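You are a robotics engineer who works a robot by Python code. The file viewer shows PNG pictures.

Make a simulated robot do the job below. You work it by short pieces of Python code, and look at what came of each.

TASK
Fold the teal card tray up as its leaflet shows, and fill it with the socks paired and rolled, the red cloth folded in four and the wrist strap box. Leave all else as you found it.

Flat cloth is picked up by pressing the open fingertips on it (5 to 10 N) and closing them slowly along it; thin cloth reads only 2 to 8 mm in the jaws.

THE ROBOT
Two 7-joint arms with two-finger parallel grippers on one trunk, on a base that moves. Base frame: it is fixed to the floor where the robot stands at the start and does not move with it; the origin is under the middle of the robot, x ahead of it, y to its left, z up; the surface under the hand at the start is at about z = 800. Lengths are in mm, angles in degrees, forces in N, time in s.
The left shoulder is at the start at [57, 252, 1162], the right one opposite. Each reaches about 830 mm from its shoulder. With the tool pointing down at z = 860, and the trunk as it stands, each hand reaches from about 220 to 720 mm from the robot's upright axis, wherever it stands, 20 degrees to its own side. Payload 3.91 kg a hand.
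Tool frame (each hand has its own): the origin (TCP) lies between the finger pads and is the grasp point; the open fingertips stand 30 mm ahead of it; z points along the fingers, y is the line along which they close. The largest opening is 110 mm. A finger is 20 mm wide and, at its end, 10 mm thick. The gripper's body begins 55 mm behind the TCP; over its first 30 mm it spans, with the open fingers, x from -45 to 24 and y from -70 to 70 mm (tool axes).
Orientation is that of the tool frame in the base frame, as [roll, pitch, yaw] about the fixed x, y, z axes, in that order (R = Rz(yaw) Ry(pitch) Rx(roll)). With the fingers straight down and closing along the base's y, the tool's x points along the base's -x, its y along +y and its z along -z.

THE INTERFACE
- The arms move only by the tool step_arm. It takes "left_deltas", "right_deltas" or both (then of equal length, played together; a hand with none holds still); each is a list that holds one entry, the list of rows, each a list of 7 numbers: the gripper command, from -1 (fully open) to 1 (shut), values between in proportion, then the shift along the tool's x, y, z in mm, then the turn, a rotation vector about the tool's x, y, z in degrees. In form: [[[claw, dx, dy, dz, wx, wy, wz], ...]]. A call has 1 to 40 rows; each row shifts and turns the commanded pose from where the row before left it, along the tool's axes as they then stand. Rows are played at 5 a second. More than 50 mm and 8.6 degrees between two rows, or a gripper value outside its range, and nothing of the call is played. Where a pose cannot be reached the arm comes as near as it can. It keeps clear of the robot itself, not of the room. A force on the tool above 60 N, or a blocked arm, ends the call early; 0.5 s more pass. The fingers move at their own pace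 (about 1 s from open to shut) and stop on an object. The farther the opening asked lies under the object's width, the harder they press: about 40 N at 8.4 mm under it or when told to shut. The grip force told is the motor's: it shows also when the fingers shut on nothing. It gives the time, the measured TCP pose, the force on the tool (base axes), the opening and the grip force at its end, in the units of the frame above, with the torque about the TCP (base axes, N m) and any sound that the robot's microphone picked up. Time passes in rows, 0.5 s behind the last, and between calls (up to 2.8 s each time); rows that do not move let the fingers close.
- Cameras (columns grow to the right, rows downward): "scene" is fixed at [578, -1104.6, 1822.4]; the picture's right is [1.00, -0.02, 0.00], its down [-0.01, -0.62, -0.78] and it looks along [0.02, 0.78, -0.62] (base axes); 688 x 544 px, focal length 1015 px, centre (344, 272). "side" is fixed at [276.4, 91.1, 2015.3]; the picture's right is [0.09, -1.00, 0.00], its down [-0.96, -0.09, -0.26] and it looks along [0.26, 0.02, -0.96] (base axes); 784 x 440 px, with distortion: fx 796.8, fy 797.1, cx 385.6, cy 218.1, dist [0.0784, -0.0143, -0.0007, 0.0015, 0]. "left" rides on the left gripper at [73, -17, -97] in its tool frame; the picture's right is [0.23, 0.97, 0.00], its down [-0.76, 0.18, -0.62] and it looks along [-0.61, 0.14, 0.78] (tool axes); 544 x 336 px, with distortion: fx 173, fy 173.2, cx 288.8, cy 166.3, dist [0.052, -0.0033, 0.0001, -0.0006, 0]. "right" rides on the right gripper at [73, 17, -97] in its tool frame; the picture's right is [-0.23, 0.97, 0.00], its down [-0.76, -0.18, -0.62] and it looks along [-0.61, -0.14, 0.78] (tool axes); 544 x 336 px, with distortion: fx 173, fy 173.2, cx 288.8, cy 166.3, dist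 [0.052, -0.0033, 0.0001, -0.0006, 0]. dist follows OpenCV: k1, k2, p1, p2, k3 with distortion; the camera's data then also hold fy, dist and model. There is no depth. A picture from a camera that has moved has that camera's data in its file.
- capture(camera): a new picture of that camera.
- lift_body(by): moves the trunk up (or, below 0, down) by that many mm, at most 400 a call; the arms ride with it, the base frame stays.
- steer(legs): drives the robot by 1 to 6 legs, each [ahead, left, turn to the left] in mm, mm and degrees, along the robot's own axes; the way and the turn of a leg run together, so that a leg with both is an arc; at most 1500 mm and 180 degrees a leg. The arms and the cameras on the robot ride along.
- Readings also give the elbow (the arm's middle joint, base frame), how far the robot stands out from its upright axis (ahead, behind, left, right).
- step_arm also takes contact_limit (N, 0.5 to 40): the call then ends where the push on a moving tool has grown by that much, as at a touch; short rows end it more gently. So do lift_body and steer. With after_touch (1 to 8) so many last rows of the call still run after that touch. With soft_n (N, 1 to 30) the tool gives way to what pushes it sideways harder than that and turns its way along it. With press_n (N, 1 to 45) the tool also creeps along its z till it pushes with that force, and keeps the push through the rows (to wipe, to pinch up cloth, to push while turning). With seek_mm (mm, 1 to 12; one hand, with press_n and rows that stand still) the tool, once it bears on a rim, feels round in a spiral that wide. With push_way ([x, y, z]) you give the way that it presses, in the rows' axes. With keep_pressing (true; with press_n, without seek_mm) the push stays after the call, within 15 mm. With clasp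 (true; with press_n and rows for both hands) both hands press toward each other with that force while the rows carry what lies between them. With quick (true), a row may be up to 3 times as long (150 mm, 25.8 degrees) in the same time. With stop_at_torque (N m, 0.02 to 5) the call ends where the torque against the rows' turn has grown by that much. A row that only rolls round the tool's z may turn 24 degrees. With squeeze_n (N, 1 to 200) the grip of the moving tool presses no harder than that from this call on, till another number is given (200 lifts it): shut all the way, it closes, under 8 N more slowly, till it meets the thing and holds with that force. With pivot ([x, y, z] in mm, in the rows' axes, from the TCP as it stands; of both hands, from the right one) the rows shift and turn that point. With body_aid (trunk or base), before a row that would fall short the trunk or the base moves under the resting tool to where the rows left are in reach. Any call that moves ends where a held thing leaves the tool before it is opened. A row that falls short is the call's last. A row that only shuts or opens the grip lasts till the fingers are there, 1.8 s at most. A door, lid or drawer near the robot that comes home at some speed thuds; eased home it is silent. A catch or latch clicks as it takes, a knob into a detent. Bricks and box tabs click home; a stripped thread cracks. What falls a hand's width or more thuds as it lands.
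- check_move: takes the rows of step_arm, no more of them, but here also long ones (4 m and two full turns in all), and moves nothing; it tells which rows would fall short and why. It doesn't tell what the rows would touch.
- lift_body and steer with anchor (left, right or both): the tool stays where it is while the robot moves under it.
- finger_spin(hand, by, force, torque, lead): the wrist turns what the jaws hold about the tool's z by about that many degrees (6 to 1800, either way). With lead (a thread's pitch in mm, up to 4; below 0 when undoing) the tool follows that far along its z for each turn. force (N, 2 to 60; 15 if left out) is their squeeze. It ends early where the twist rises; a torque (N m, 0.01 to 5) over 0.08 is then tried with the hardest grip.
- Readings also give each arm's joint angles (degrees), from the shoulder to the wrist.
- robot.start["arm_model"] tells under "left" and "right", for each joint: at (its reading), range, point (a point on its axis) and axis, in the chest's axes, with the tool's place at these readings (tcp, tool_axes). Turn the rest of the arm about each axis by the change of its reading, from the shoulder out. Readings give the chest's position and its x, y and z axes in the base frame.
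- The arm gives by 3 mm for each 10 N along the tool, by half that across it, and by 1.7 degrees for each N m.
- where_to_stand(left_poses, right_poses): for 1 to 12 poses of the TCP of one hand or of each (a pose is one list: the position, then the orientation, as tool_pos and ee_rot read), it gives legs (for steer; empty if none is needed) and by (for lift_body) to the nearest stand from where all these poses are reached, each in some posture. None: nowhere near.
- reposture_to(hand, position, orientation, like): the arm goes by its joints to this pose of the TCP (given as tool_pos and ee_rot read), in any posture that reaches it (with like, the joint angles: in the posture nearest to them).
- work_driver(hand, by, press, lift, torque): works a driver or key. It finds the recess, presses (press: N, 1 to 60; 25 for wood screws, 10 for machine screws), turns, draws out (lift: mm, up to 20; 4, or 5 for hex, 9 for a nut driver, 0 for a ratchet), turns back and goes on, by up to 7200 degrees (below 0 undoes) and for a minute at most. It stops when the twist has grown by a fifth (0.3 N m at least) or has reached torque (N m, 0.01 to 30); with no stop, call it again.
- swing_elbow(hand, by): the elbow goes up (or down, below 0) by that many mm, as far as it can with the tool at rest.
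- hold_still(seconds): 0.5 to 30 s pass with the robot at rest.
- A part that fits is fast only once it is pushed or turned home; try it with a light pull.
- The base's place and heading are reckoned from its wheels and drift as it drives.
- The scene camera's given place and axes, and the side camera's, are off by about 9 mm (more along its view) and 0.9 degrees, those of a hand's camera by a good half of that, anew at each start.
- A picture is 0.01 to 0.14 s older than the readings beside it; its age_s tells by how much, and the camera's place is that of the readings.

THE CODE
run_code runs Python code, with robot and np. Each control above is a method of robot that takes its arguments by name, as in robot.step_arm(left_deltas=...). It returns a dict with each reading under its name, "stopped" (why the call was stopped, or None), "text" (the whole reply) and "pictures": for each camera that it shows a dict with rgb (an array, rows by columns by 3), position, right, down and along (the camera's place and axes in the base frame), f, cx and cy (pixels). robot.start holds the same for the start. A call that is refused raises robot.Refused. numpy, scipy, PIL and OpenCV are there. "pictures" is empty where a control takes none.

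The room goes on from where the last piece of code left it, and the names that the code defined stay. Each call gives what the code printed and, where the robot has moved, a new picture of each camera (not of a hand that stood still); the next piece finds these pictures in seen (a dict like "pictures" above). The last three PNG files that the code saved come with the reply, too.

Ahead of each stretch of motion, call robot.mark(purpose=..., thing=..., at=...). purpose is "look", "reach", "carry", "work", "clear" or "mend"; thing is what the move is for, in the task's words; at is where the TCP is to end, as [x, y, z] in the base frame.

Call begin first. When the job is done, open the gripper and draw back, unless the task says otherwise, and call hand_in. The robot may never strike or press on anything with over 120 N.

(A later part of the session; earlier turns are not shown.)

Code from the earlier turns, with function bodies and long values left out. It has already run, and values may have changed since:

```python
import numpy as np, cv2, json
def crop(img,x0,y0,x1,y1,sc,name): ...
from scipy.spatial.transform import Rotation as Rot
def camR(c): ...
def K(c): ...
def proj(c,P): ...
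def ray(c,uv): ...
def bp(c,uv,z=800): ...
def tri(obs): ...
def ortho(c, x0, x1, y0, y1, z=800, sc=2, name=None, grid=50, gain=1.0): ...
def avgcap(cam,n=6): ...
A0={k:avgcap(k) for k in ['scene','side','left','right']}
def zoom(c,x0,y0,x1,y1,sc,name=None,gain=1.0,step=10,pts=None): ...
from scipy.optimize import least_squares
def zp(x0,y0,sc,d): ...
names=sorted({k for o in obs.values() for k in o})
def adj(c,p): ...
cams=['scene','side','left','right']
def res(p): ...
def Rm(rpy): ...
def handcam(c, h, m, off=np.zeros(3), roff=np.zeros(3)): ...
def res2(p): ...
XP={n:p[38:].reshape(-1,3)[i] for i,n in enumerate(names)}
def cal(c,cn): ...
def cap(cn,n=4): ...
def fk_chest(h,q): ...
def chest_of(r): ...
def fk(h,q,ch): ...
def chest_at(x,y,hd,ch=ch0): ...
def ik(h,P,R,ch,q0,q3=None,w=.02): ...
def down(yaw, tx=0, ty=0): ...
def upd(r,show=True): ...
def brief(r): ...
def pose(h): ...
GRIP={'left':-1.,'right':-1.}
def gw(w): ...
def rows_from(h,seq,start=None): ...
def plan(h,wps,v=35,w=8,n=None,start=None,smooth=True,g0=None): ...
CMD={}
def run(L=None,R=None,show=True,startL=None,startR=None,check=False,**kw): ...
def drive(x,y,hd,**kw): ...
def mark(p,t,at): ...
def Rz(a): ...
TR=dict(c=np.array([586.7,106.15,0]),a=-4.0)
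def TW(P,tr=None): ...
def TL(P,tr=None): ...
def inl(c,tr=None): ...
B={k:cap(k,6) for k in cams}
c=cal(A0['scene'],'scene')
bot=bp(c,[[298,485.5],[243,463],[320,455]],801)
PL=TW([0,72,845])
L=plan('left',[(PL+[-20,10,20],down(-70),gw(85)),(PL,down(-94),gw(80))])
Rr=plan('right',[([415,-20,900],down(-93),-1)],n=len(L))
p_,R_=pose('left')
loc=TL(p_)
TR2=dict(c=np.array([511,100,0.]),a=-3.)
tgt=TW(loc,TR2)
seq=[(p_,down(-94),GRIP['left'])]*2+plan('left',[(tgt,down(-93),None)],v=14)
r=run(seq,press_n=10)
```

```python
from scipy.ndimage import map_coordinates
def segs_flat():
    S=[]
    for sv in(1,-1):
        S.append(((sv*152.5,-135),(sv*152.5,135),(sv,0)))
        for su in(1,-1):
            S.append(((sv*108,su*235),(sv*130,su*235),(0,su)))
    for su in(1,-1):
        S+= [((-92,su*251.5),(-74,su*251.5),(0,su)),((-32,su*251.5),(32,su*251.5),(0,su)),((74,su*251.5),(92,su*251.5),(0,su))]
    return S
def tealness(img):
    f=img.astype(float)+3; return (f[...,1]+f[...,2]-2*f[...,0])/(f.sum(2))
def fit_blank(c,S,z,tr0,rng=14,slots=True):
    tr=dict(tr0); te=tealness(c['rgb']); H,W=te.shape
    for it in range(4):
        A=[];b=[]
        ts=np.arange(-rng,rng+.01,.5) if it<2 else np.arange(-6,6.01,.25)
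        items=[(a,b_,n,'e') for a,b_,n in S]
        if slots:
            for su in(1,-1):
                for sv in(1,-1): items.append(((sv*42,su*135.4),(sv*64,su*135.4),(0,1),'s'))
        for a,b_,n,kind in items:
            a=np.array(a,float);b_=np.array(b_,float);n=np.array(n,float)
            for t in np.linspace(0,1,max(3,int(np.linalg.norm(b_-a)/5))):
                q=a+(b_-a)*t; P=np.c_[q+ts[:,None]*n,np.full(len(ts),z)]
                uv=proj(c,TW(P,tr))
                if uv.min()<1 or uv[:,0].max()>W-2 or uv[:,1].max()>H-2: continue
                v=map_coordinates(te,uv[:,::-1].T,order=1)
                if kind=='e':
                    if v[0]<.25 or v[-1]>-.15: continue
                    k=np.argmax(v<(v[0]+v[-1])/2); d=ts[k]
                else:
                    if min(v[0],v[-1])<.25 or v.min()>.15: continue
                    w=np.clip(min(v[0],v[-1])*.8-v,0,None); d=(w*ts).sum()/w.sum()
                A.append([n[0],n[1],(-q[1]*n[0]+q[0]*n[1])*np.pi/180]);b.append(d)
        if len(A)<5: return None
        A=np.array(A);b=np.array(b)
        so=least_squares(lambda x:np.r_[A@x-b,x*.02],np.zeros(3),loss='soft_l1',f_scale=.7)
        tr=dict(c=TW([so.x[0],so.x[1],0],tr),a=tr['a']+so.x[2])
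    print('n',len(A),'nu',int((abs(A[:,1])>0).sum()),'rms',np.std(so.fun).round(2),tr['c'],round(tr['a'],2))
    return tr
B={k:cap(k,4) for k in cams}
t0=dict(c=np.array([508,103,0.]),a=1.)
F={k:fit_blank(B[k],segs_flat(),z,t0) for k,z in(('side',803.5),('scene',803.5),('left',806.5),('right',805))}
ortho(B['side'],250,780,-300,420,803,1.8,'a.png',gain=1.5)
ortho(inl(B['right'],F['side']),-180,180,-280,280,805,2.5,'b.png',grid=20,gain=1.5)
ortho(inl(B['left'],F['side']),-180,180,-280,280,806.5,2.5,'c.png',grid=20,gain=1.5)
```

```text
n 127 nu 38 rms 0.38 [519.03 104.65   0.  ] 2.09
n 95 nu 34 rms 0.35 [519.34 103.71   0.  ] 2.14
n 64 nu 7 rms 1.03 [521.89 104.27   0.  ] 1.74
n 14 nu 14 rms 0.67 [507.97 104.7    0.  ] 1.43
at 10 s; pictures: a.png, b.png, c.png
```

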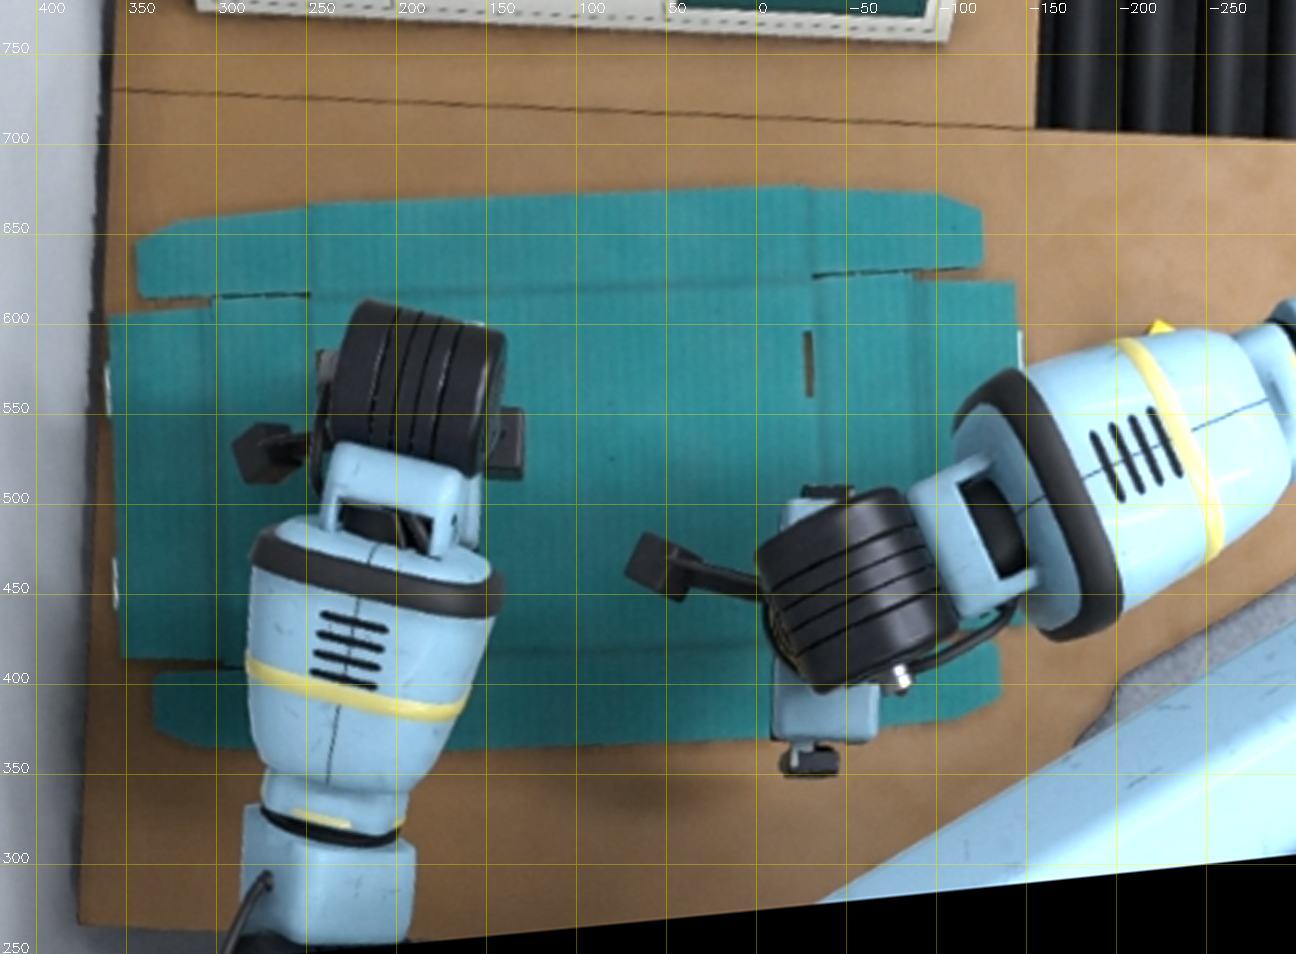

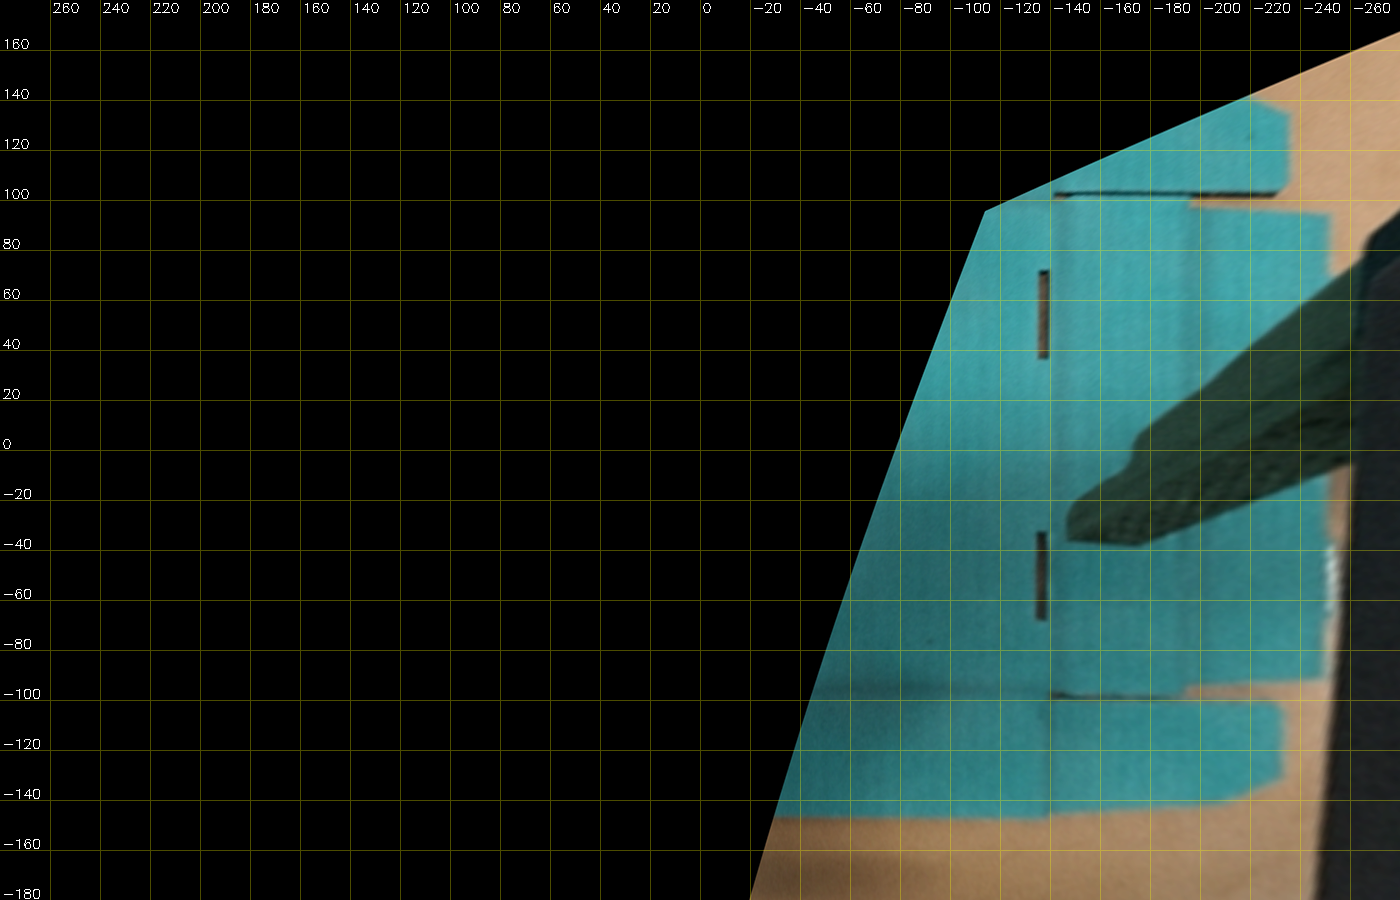

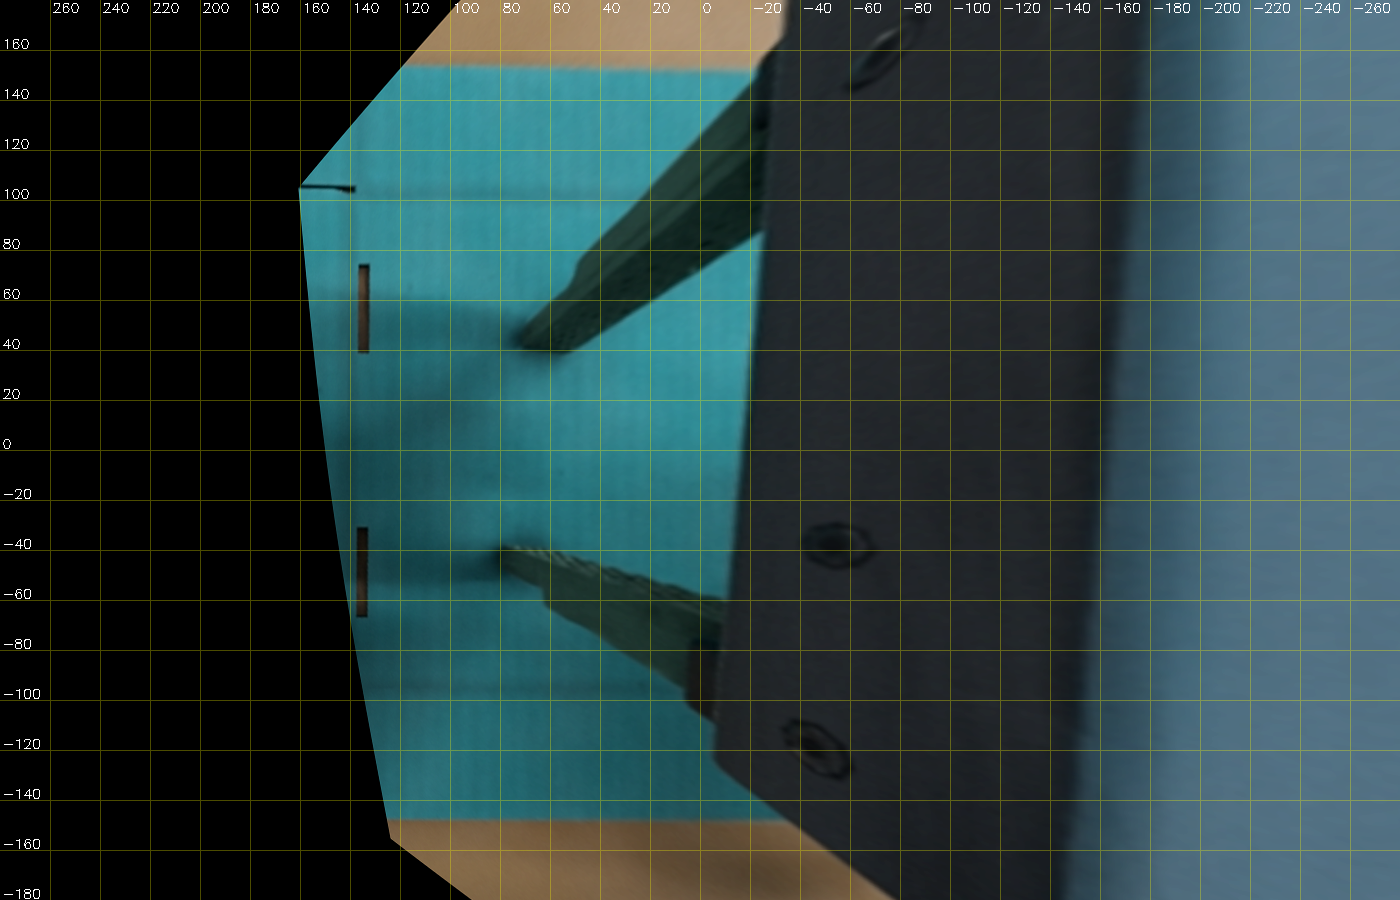

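```python
TR=dict(c=np.array([523.,104,0]),a=1.8)
pl,Rl=pose('left')
mark('work','teal card tray',pl)
r=run([(pl,Rl,GRIP['left'])]*4,press_n=28,keep_pressing=True)
def Rloc(yaw,tx=0,ty=0,tr=None): return Rz((tr or TR)['a'])@down(yaw,tx,ty)
def tcp_for(Pw,R,off): return np.array(Pw,float)-R@np.array(off,float)
Rn=Rloc(-90,0,-3.5); OFFN=[0,-55,30]
P1=tcp_for(TW([-158,-98,812]),Rn,OFFN)
mark('reach','teal card tray',P1-[0,0,9])
r=run(R=plan('right',[(P1,Rn,-1)],v=25))
r=run(R=[(P1-[0,0,z],Rn,-1) for z in(3,6,8,10,12,14)],contact_limit=3)
p_,R_=pose('right'); print('pad tip local',TL(p_+R_@OFFN))
```

```text
t 10.5 stopped: None
  l [516.9, 171.5, 836.0] [-179.8, -0.1, 86.8] F [2.5, 1.7, 28.6] T [0.14, 0.78, -0.14] w 78.4 0.0 el [220.9, 225.1, 964.1]
  r [414.1, -21.5, 900.3] [-180.0, -0.1, 87.0] F [0.0, 0.1, 0.2] T [-0.01, -0.01, 0.0] w 109.9 0.0 el [508.0, -315.1, 1082.9]
  extra {'left_mean force': [3.1, 1.51, 22.66], 'left_still pressing with': 28, 'right_mean force': [-0.01, 0.18, 0.22], "left joints allow a turn about the tool's z of": [100.0, -240.0]}
t 11.6 stopped: None
  l [516.9, 171.5, 836.0] [-179.8, -0.1, 86.8] F [1.8, 2.0, 27.2] T [0.15, 0.78, -0.14] w 78.4 0.0 el [220.9, 225.1, 964.1]
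  r [421.5, 3.7, 845.5] [176.5, 0.2, 91.9] F [-0.1, 0.3, 0.1] T [-0.05, -0.03, 0.0] w 109.9 0.1 el [494.9, -291.2, 1063.0]
  extra {'left_still pressing with': 28, "right joints allow a turn about the tool's z of": [170.0, -190.0]}
t 14.2 stopped: stopped in row 6 (right hand): the force on the tool changed by as much as was asked; the commanded pose now lies on the row's line, as far along as the tool got
  l [516.9, 171.4, 836.0] [-179.8, -0.1, 86.8] F [2.1, 1.8, 27.0] T [0.13, 0.77, -0.14] w 78.4 0.0 el [220.9, 225.1, 964.1]
  r [421.6, 3.0, 831.7] [176.6, 0.2, 92.0] F [0.2, -0.6, 1.1] T [-0.04, 0.09, 0.04] w 109.9 0.0 el [493.1, -291.0, 1056.2]
  extra {'left_still pressing with': 28, "right joints allow a turn about the tool's z of": [170.0, -190.0], 'stopped in row 6 (right hand)': "the force on the tool changed by as much as was asked; the commanded pose now lies on the row's line, as far along as the tool got"}
pad tip local [-157.65  -98.07  798.49]
at 14 s; pictures: scene, right, side
```

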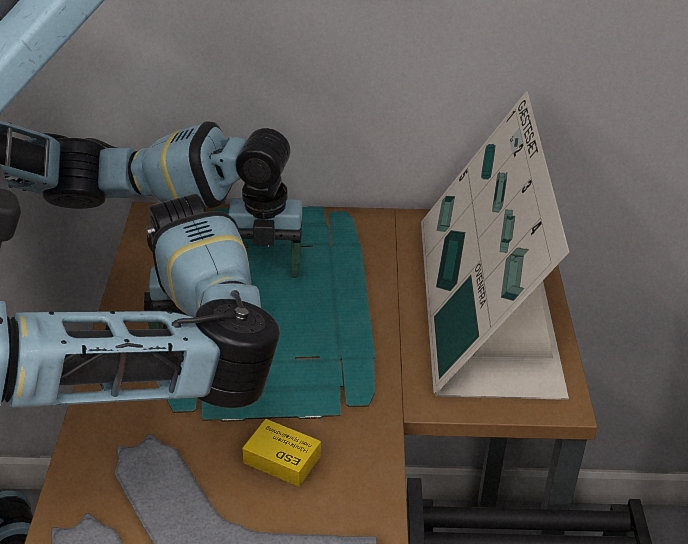

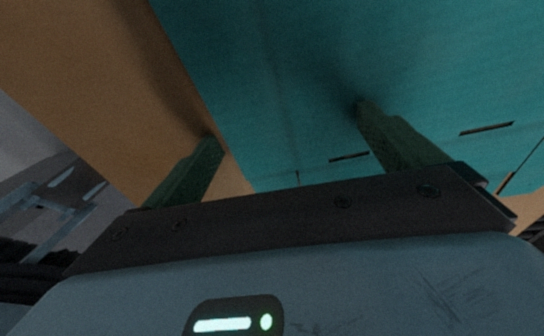

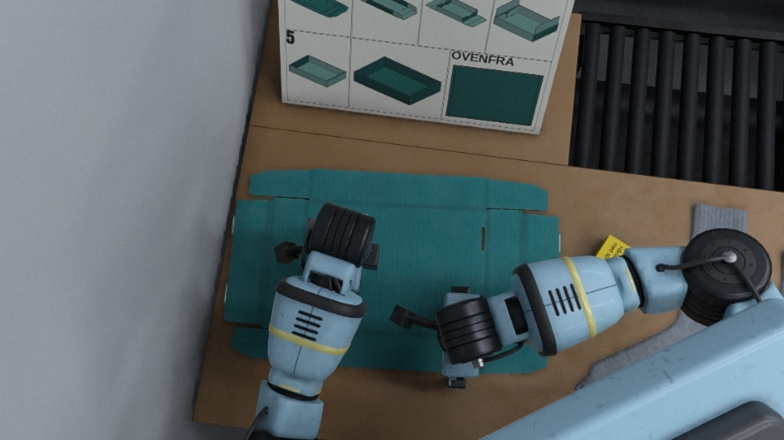

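```python
def tip(h,off): 
    p_,R_=pose(h); return TL(p_+R_@np.array(off,float))
t0_=tip('right',OFFN); ZT=t0_[2]
seq=[(tcp_for(TW([t0_[0]+d,-98,ZT-.2]),Rn,OFFN),Rn,-1) for d in np.arange(2,15,2)]
mark('work','teal card tray',seq[3][0])
r=run(R=seq,contact_limit=7)
print(tip('right',OFFN))
zoom(cap('right'),140,60,420,220,5,'a.png',1.8)
```

```text
t 16.0 stopped: stopped in row 6 (right hand): the force on the tool changed by as much as was asked; the commanded pose now lies on the row's line, as far along as the tool got
  l [517.1, 171.6, 836.0] [-179.8, -0.1, 86.9] F [2.5, 1.5, 27.1] T [0.12, 0.79, -0.07] w 78.4 0.1 el [220.9, 223.9, 964.3]
  r [428.0, 3.2, 831.5] [176.7, -0.3, 91.7] F [-1.5, -0.2, 0.8] T [-0.03, 0.09, 0.01] w 109.9 0.0 el [494.1, -294.0, 1055.9]
  extra {'left_still pressing with': 28, "right joints allow a turn about the tool's z of": [180.0, -190.0], 'stopped in row 6 (right hand)': "the force on the tool changed by as much as was asked; the commanded pose now lies on the row's line, as far along as the tool got"}
[-151.3   -97.5   798.38]
at 16 s; pictures: scene, right, side, a.png
```

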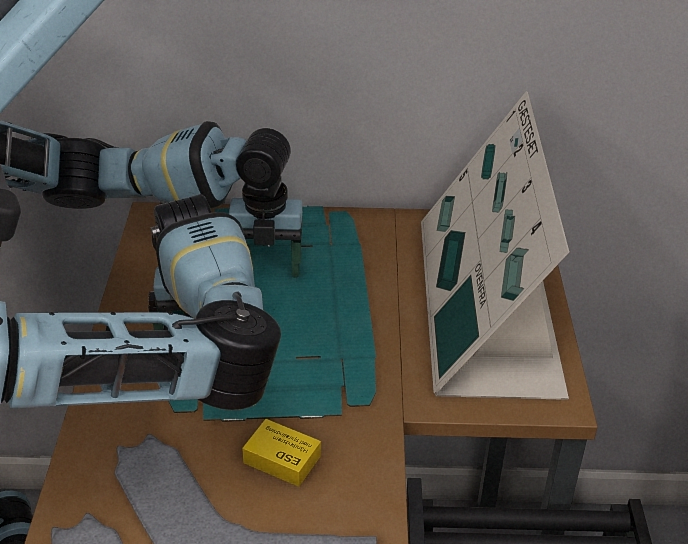

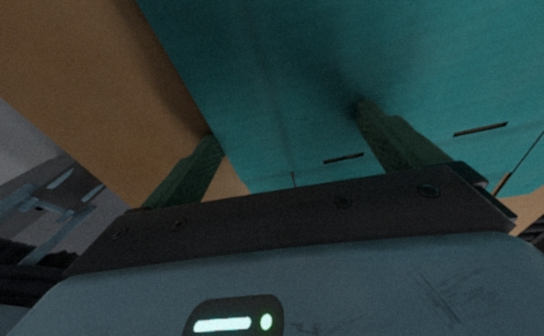

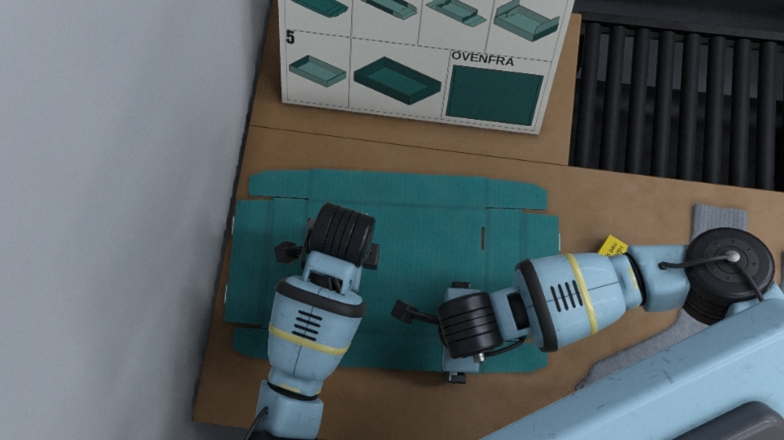

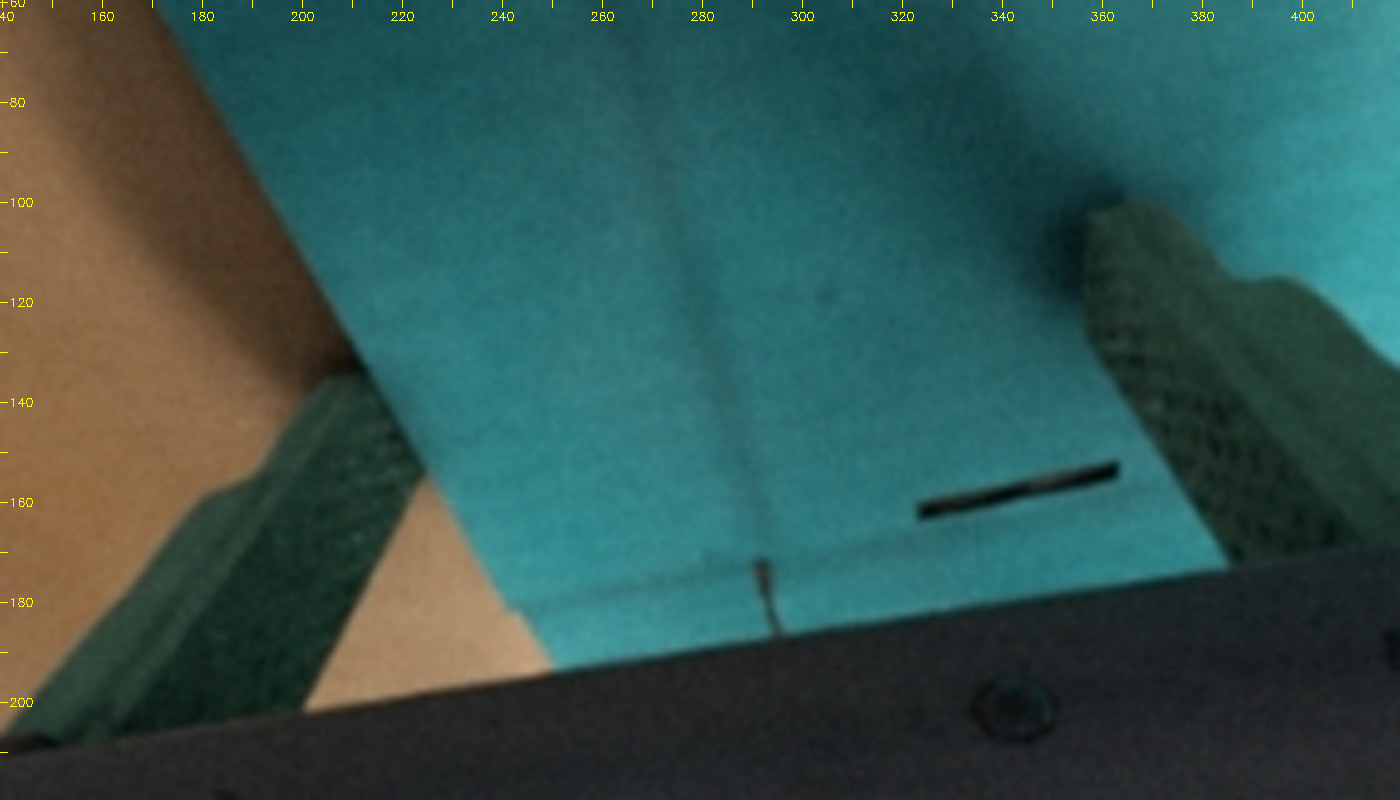

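```python
VH=-99.6
def arcN(th,rad,u=-97.5):
    a=np.radians(th); return (tcp_for(TW([VH-rad*np.cos(a),u,ZT+rad*np.sin(a)]),Rn,OFFN),Rn,-1)
seq=[arcN(0,48.5),arcN(2,48.3),arcN(6,48.3),arcN(12,48.3),arcN(19,48.3),arcN(26,48.3),arcN(33,48.3)]
mark('work','teal card tray',seq[-1][0])
r=run(R=seq)
print(tip('right',OFFN))
zoom(cap('right'),140,60,420,220,5,'a.png',1.8)
```

```text
t 17.6 stopped: None
  l [517.2, 171.6, 836.0] [-179.8, -0.1, 87.0] F [2.8, 1.3, 27.5] T [0.13, 0.81, -0.02] w 78.4 0.1 el [220.9, 223.9, 964.3]
  r [438.9, 3.6, 858.2] [176.2, -0.4, 91.7] F [-0.2, -0.3, -0.1] T [0.03, -0.03, 0.0] w 109.9 0.1 el [498.9, -296.0, 1071.0]
  extra {'left_still pressing with': 28, "right joints allow a turn about the tool's z of": [170.0, -190.0]}
[-140.1   -97.38  824.62]
at 18 s; pictures: scene, right, side, a.png
```

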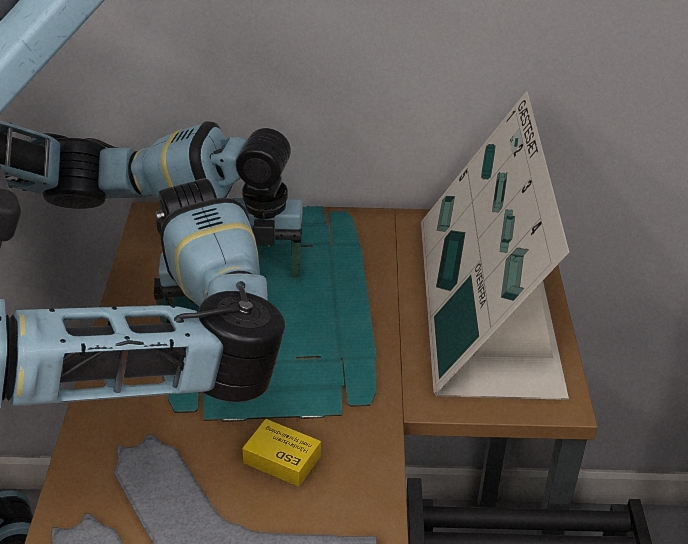

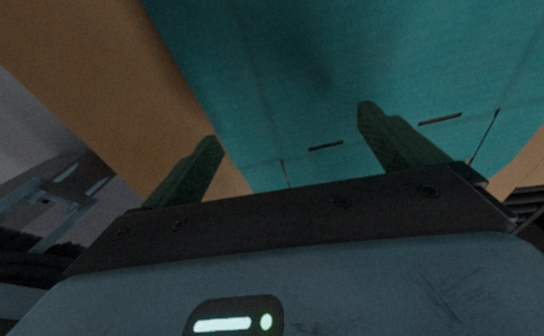

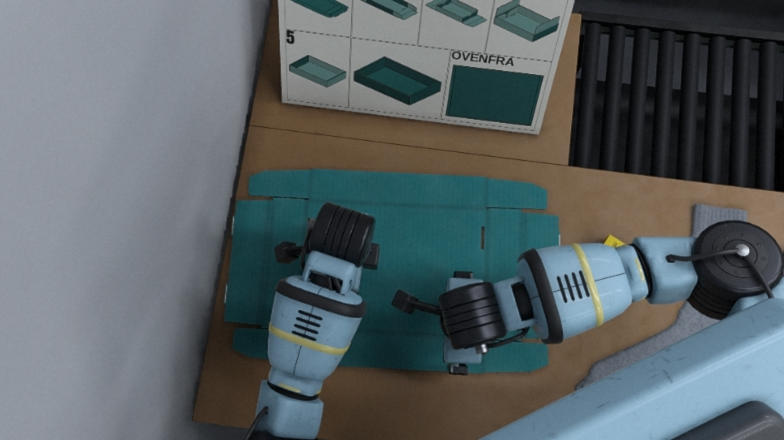

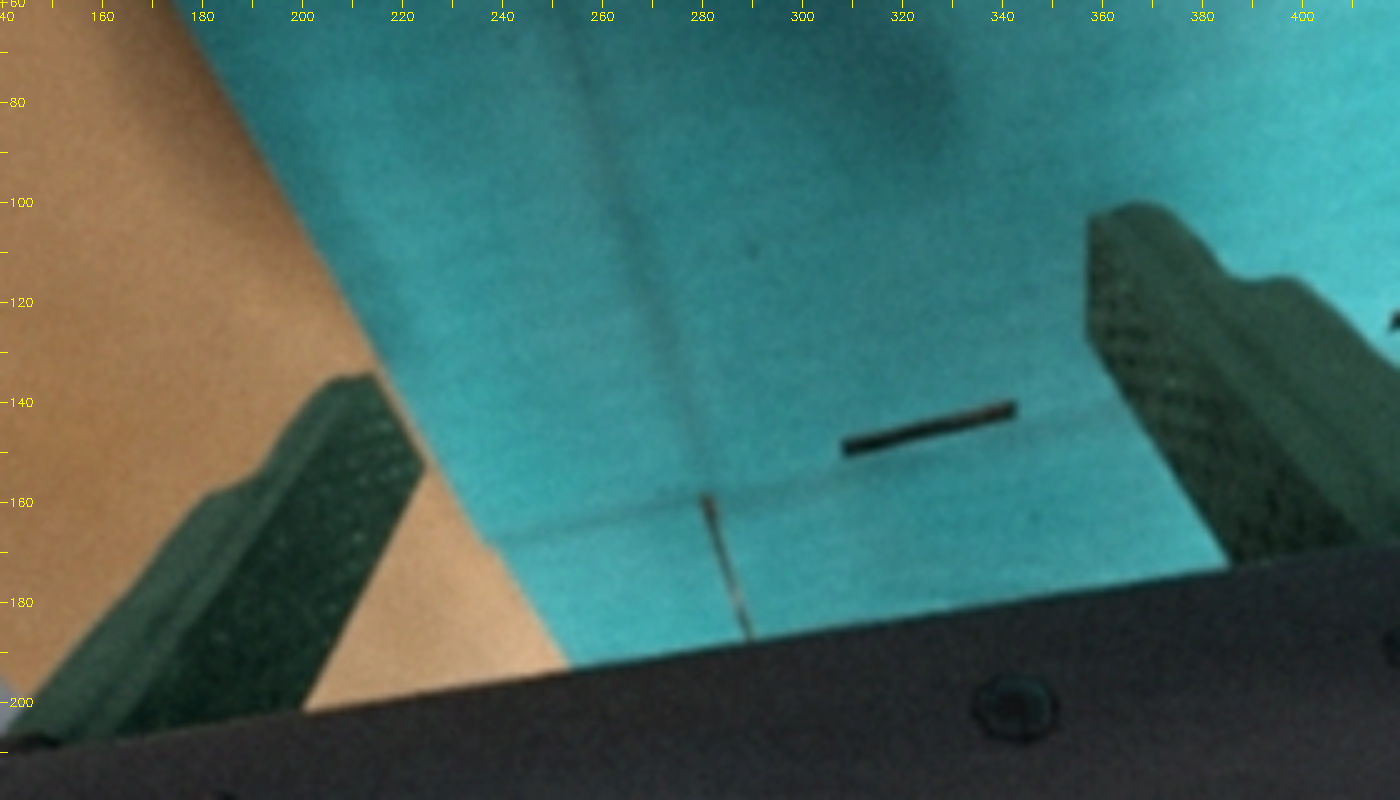

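```python
B={k:cap(k,6) for k in cams}
S_=[x for x in segs_flat() if x[0][0]>-100]
F={k:fit_blank(B[k],S_,z,dict(c=np.array([520,104,0.]),a=2.3)) for k,z in(('side',803.5),('scene',803.5))}
ortho(inl(B['side'],F['side']),-180,180,-280,280,803.5,2.5,'a.png',grid=20,gain=1.5)
ortho(inl(B['right'],TR),-180,120,-280,0,801.5,3.5,'b.png',grid=10,gain=1.5)
zoom(B['scene'],150,370,380,430,6,'c.png',1.7)
```

```text
n 84 nu 30 rms 0.3 [520.12 105.04   0.  ] 2.45
n 84 nu 30 rms 0.28 [520.09 103.74   0.  ] 2.52
at 18 s; pictures: a.png, b.png, c.png
```

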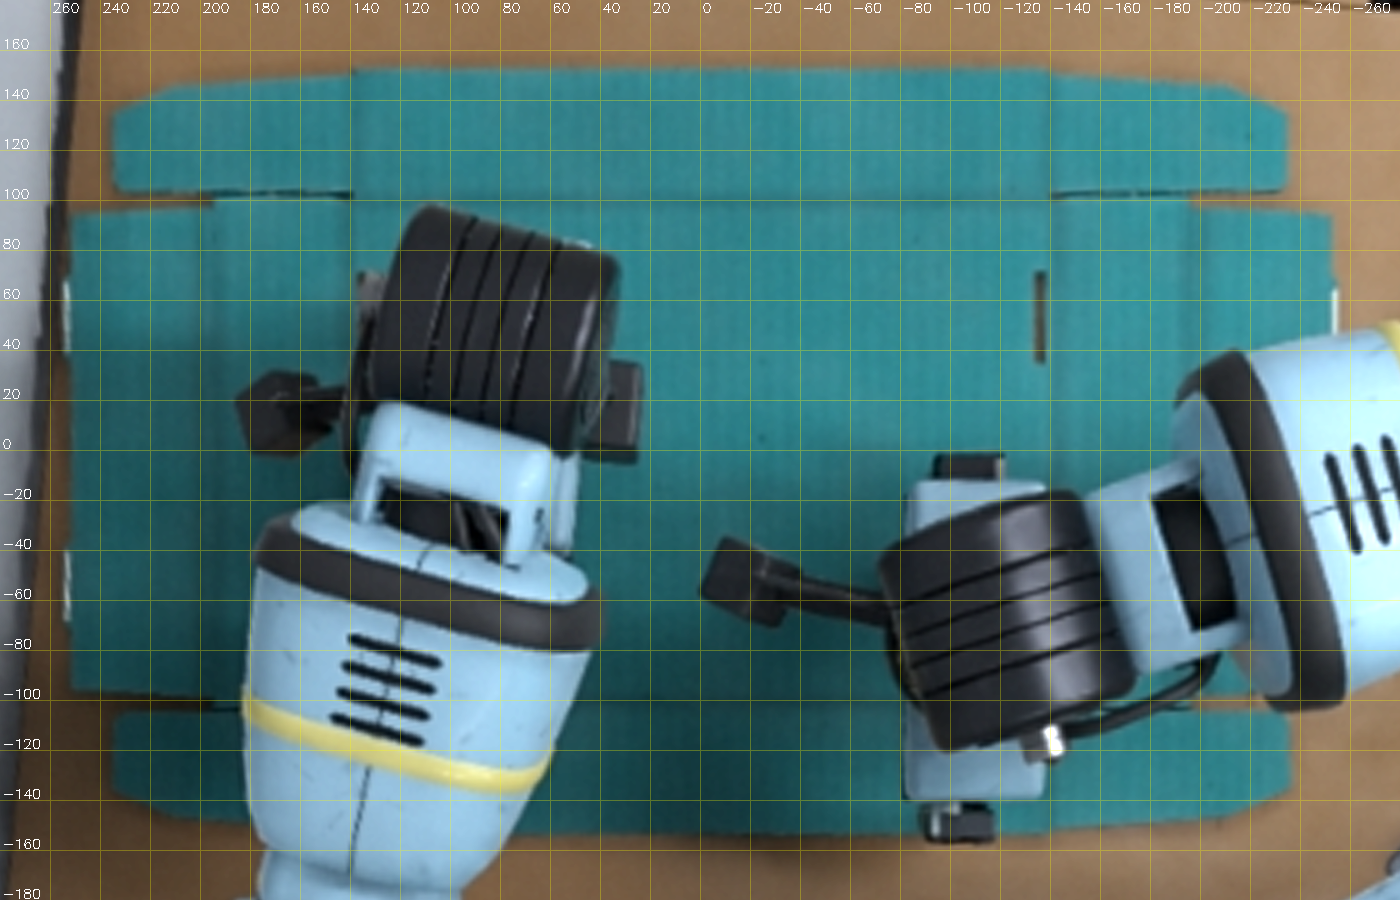

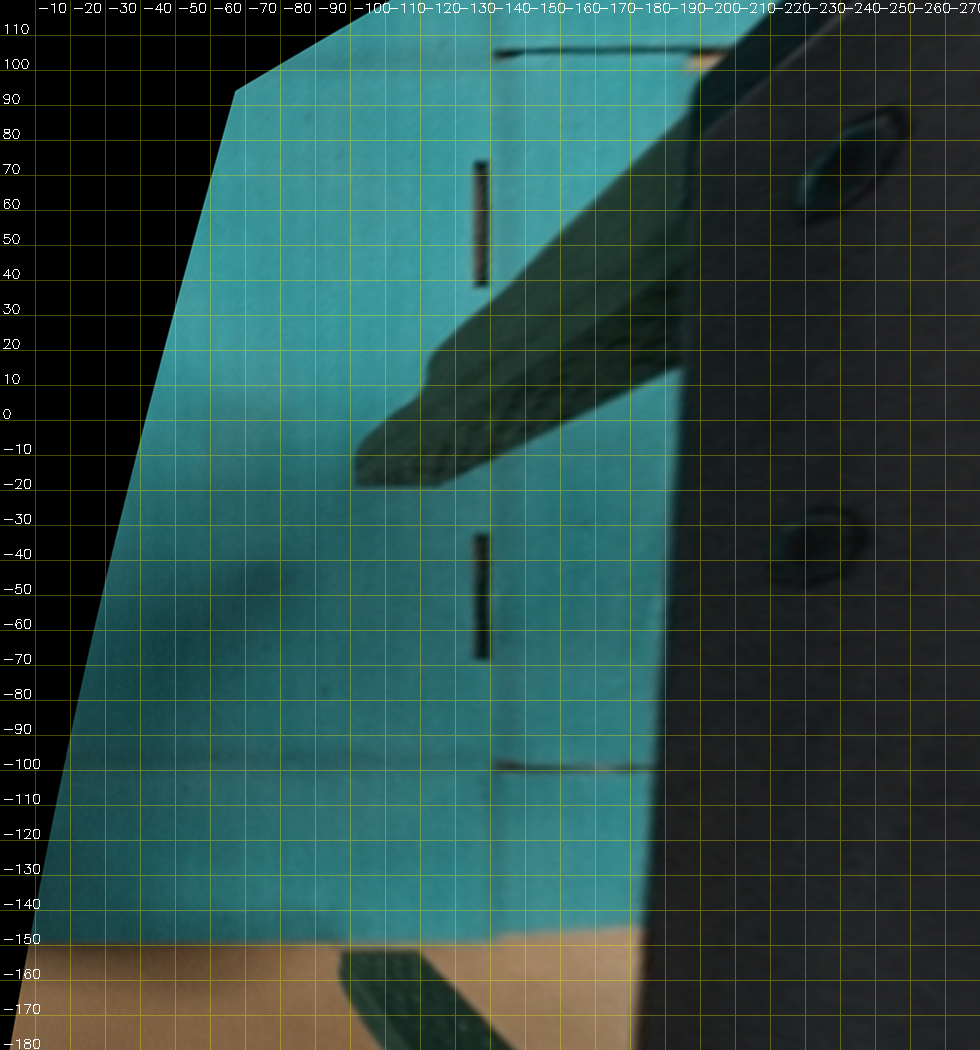

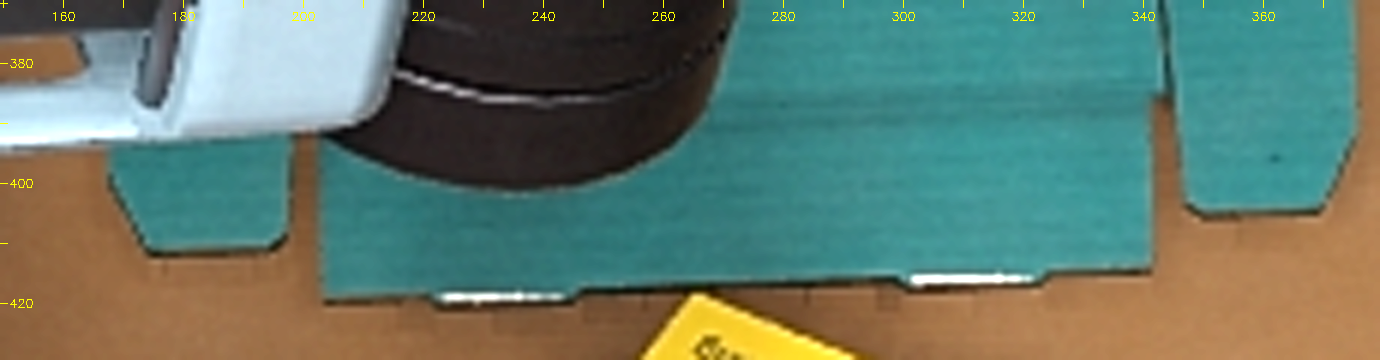

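```python
pl,Rl=pose('left')
Rl2=Rot.from_rotvec(np.radians([0,1.4,0])).as_matrix()@Rl
mark('mend','teal card tray',pl)
r=run([(pl,Rl2,GRIP['left'])]*5,press_n=40,keep_pressing=True)
P1=tcp_for(TW([-154,-90,ZT+3]),Rn,OFFN)
mark('mend','teal card tray',P1)
seq=plan('right',[(P1+[0,0,8],Rn,-1),(P1,Rn,-1)],v=12)+[(tcp_for(TW([v,-90,ZT-.4]),Rn,OFFN),Rn,-1) for v in(-153.5,-151,-148,-146)]
r=run(R=seq+seq[-1:]*2)
print(tip('right',OFFN))
```

```text
t 18.8 stopped: None
  l [517.3, 171.6, 835.9] [-179.6, 0.0, 87.0] F [-2.6, 1.8, 40.5] T [0.1, 0.17, 0.05] w 78.4 0.2 el [221.9, 223.9, 964.1]
  r [437.6, 3.0, 857.8] [176.1, -0.4, 91.7] F [-0.4, -0.1, -0.2] T [0.0, -0.06, 0.0] w 109.9 0.1 el [499.0, -296.0, 1069.9]
  extra {'left_mean force': [-1.93, 1.49, 39.56], 'left_still pressing with': 40, 'right_mean force': [-0.29, -0.11, -0.12], "left joints allow a turn about the tool's z of": [100.0, -140.0]}
t 20.9 stopped: None
  l [517.3, 171.6, 835.9] [-179.6, 0.0, 87.0] F [-0.7, 1.2, 38.9] T [0.11, 0.22, 0.05] w 78.4 0.1 el [222.0, 223.0, 965.1]
  r [428.7, 10.9, 832.0] [177.0, 0.3, 92.0] F [-7.6, -0.2, -1.6] T [-0.05, 0.13, 0.0] w 109.9 0.2 el [491.0, -286.2, 1057.0]
  extra {'left_mean force': [-0.84, 1.48, 38.86], 'left_still pressing with': 40, 'right_mean force': [-7.23, -1.26, -1.27], "right joints allow a turn about the tool's z of": [180.0, -190.0]}
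[-150.53  -90.45  799.16]
at 21 s; pictures: scene, right, side
```

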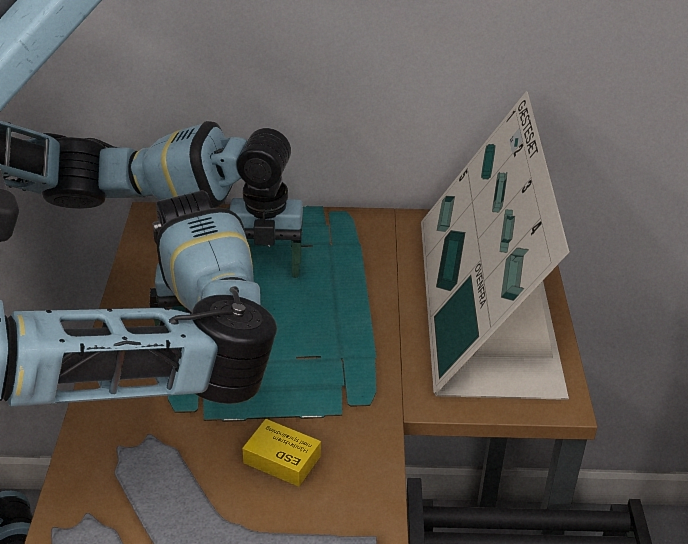

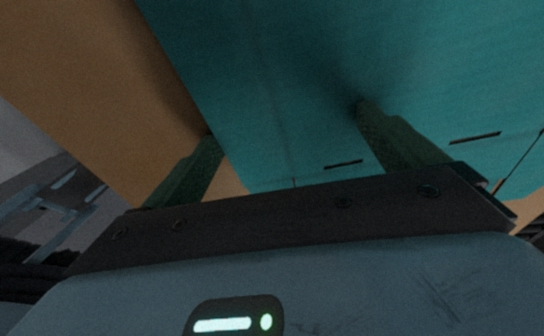

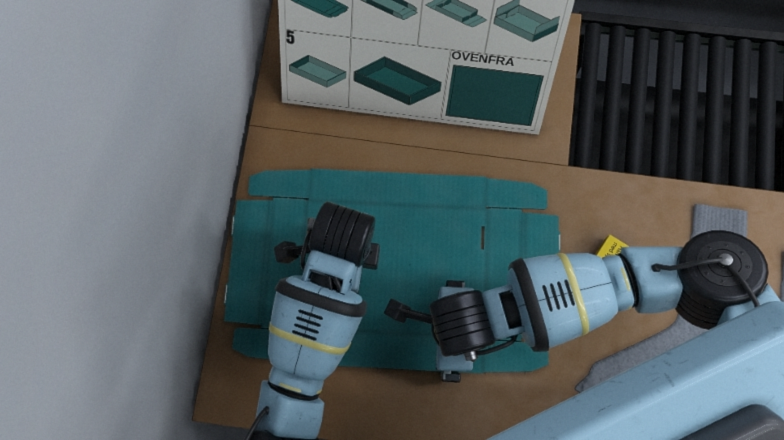

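```python
seq=[(tcp_for(TW([v,-90,ZT+z]),Rn,OFFN),Rn,-1) for v,z in((-144.5,-1),(-144.3,1.5),(-144,4),(-143.6,6))]
mark('work','teal card tray',seq[-1][0])
r=run(R=seq+seq[-1:]*1,startR=CMD['right'])
print(tip('right',OFFN))
zoom(cap('right'),140,60,420,220,5,'a.png',1.8)
```

```text
t 22.0 stopped: None
  l [517.5, 171.6, 836.0] [-179.7, 0.0, 87.3] F [1.2, 1.5, 38.4] T [0.1, 0.22, 0.16] w 78.4 0.1 el [223.0, 222.8, 965.0]
  r [430.5, 10.8, 837.3] [177.1, 0.5, 92.1] F [-9.3, -1.4, -2.9] T [-0.11, 0.14, 0.09] w 109.9 0.4 el [492.0, -286.2, 1060.1]
  extra {'left_still pressing with': 40, "right joints allow a turn about the tool's z of": [180.0, -190.0]}
[-148.79  -90.81  804.56]
at 22 s; pictures: scene, right, side, a.png
```

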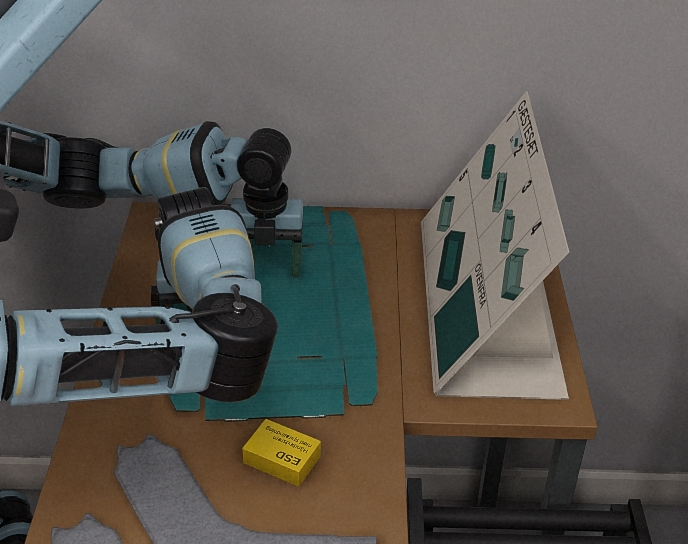

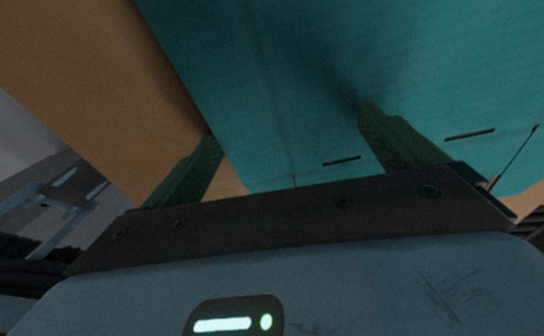

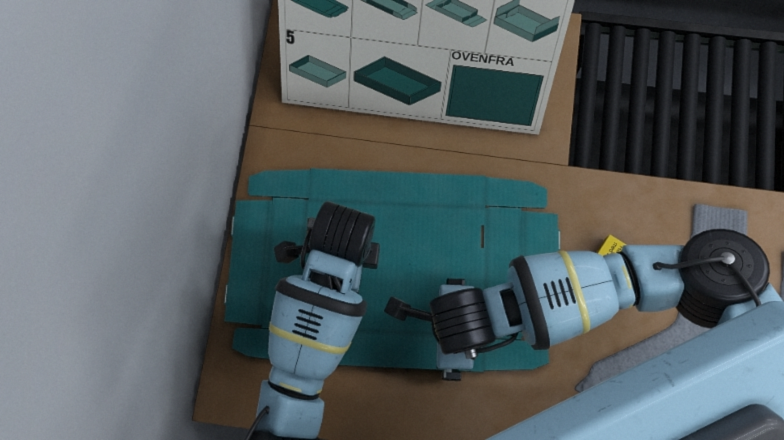

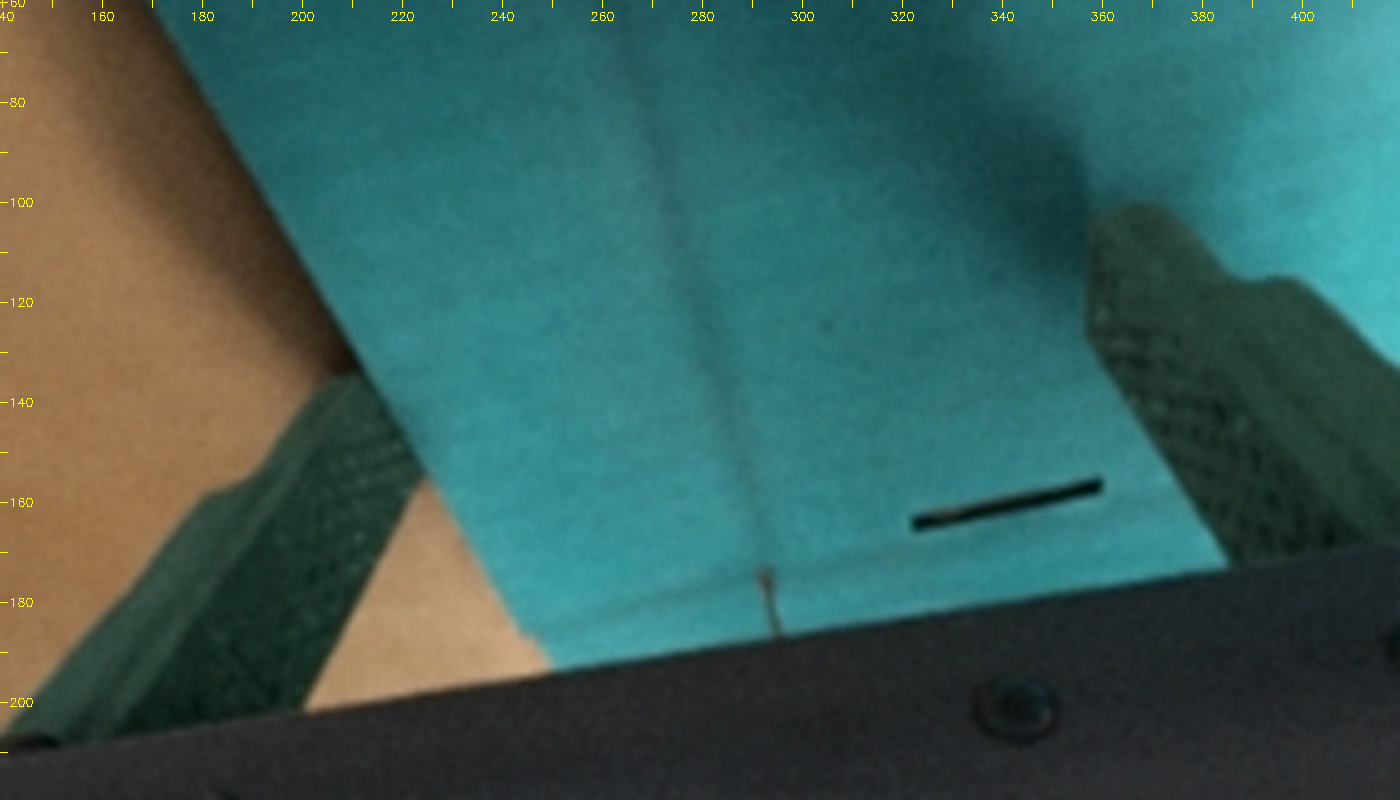

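```python
VH=-97.1
seq=[arcN(t,rd,-90) for t,rd in((13,46.8),(20,46.8),(27,46.8),(34,47),(41,47),(48,47),(55,47))]
mark('work','teal card tray',seq[-1][0])
r=run(R=seq,startR=CMD['right'])
print(tip('right',OFFN))
zoom(cap('right'),140,60,420,220,5,'a.png',1.8)
```

```text
t 24.5 stopped: None
  l [517.7, 171.6, 835.9] [-179.7, 0.0, 87.3] F [0.0, 1.4, 39.1] T [0.1, 0.21, 0.18] w 78.4 0.1 el [223.0, 222.8, 965.0]
  r [456.2, 12.5, 870.2] [176.5, 0.2, 91.7] F [-0.6, 0.0, -0.1] T [0.0, -0.08, 0.01] w 109.9 0.1 el [499.0, -289.0, 1079.0]
  extra {'left_still pressing with': 40, "right joints allow a turn about the tool's z of": [170.0, -180.0]}
[-122.71  -89.38  836.9 ]
at 25 s; pictures: scene, right, side, a.png
```

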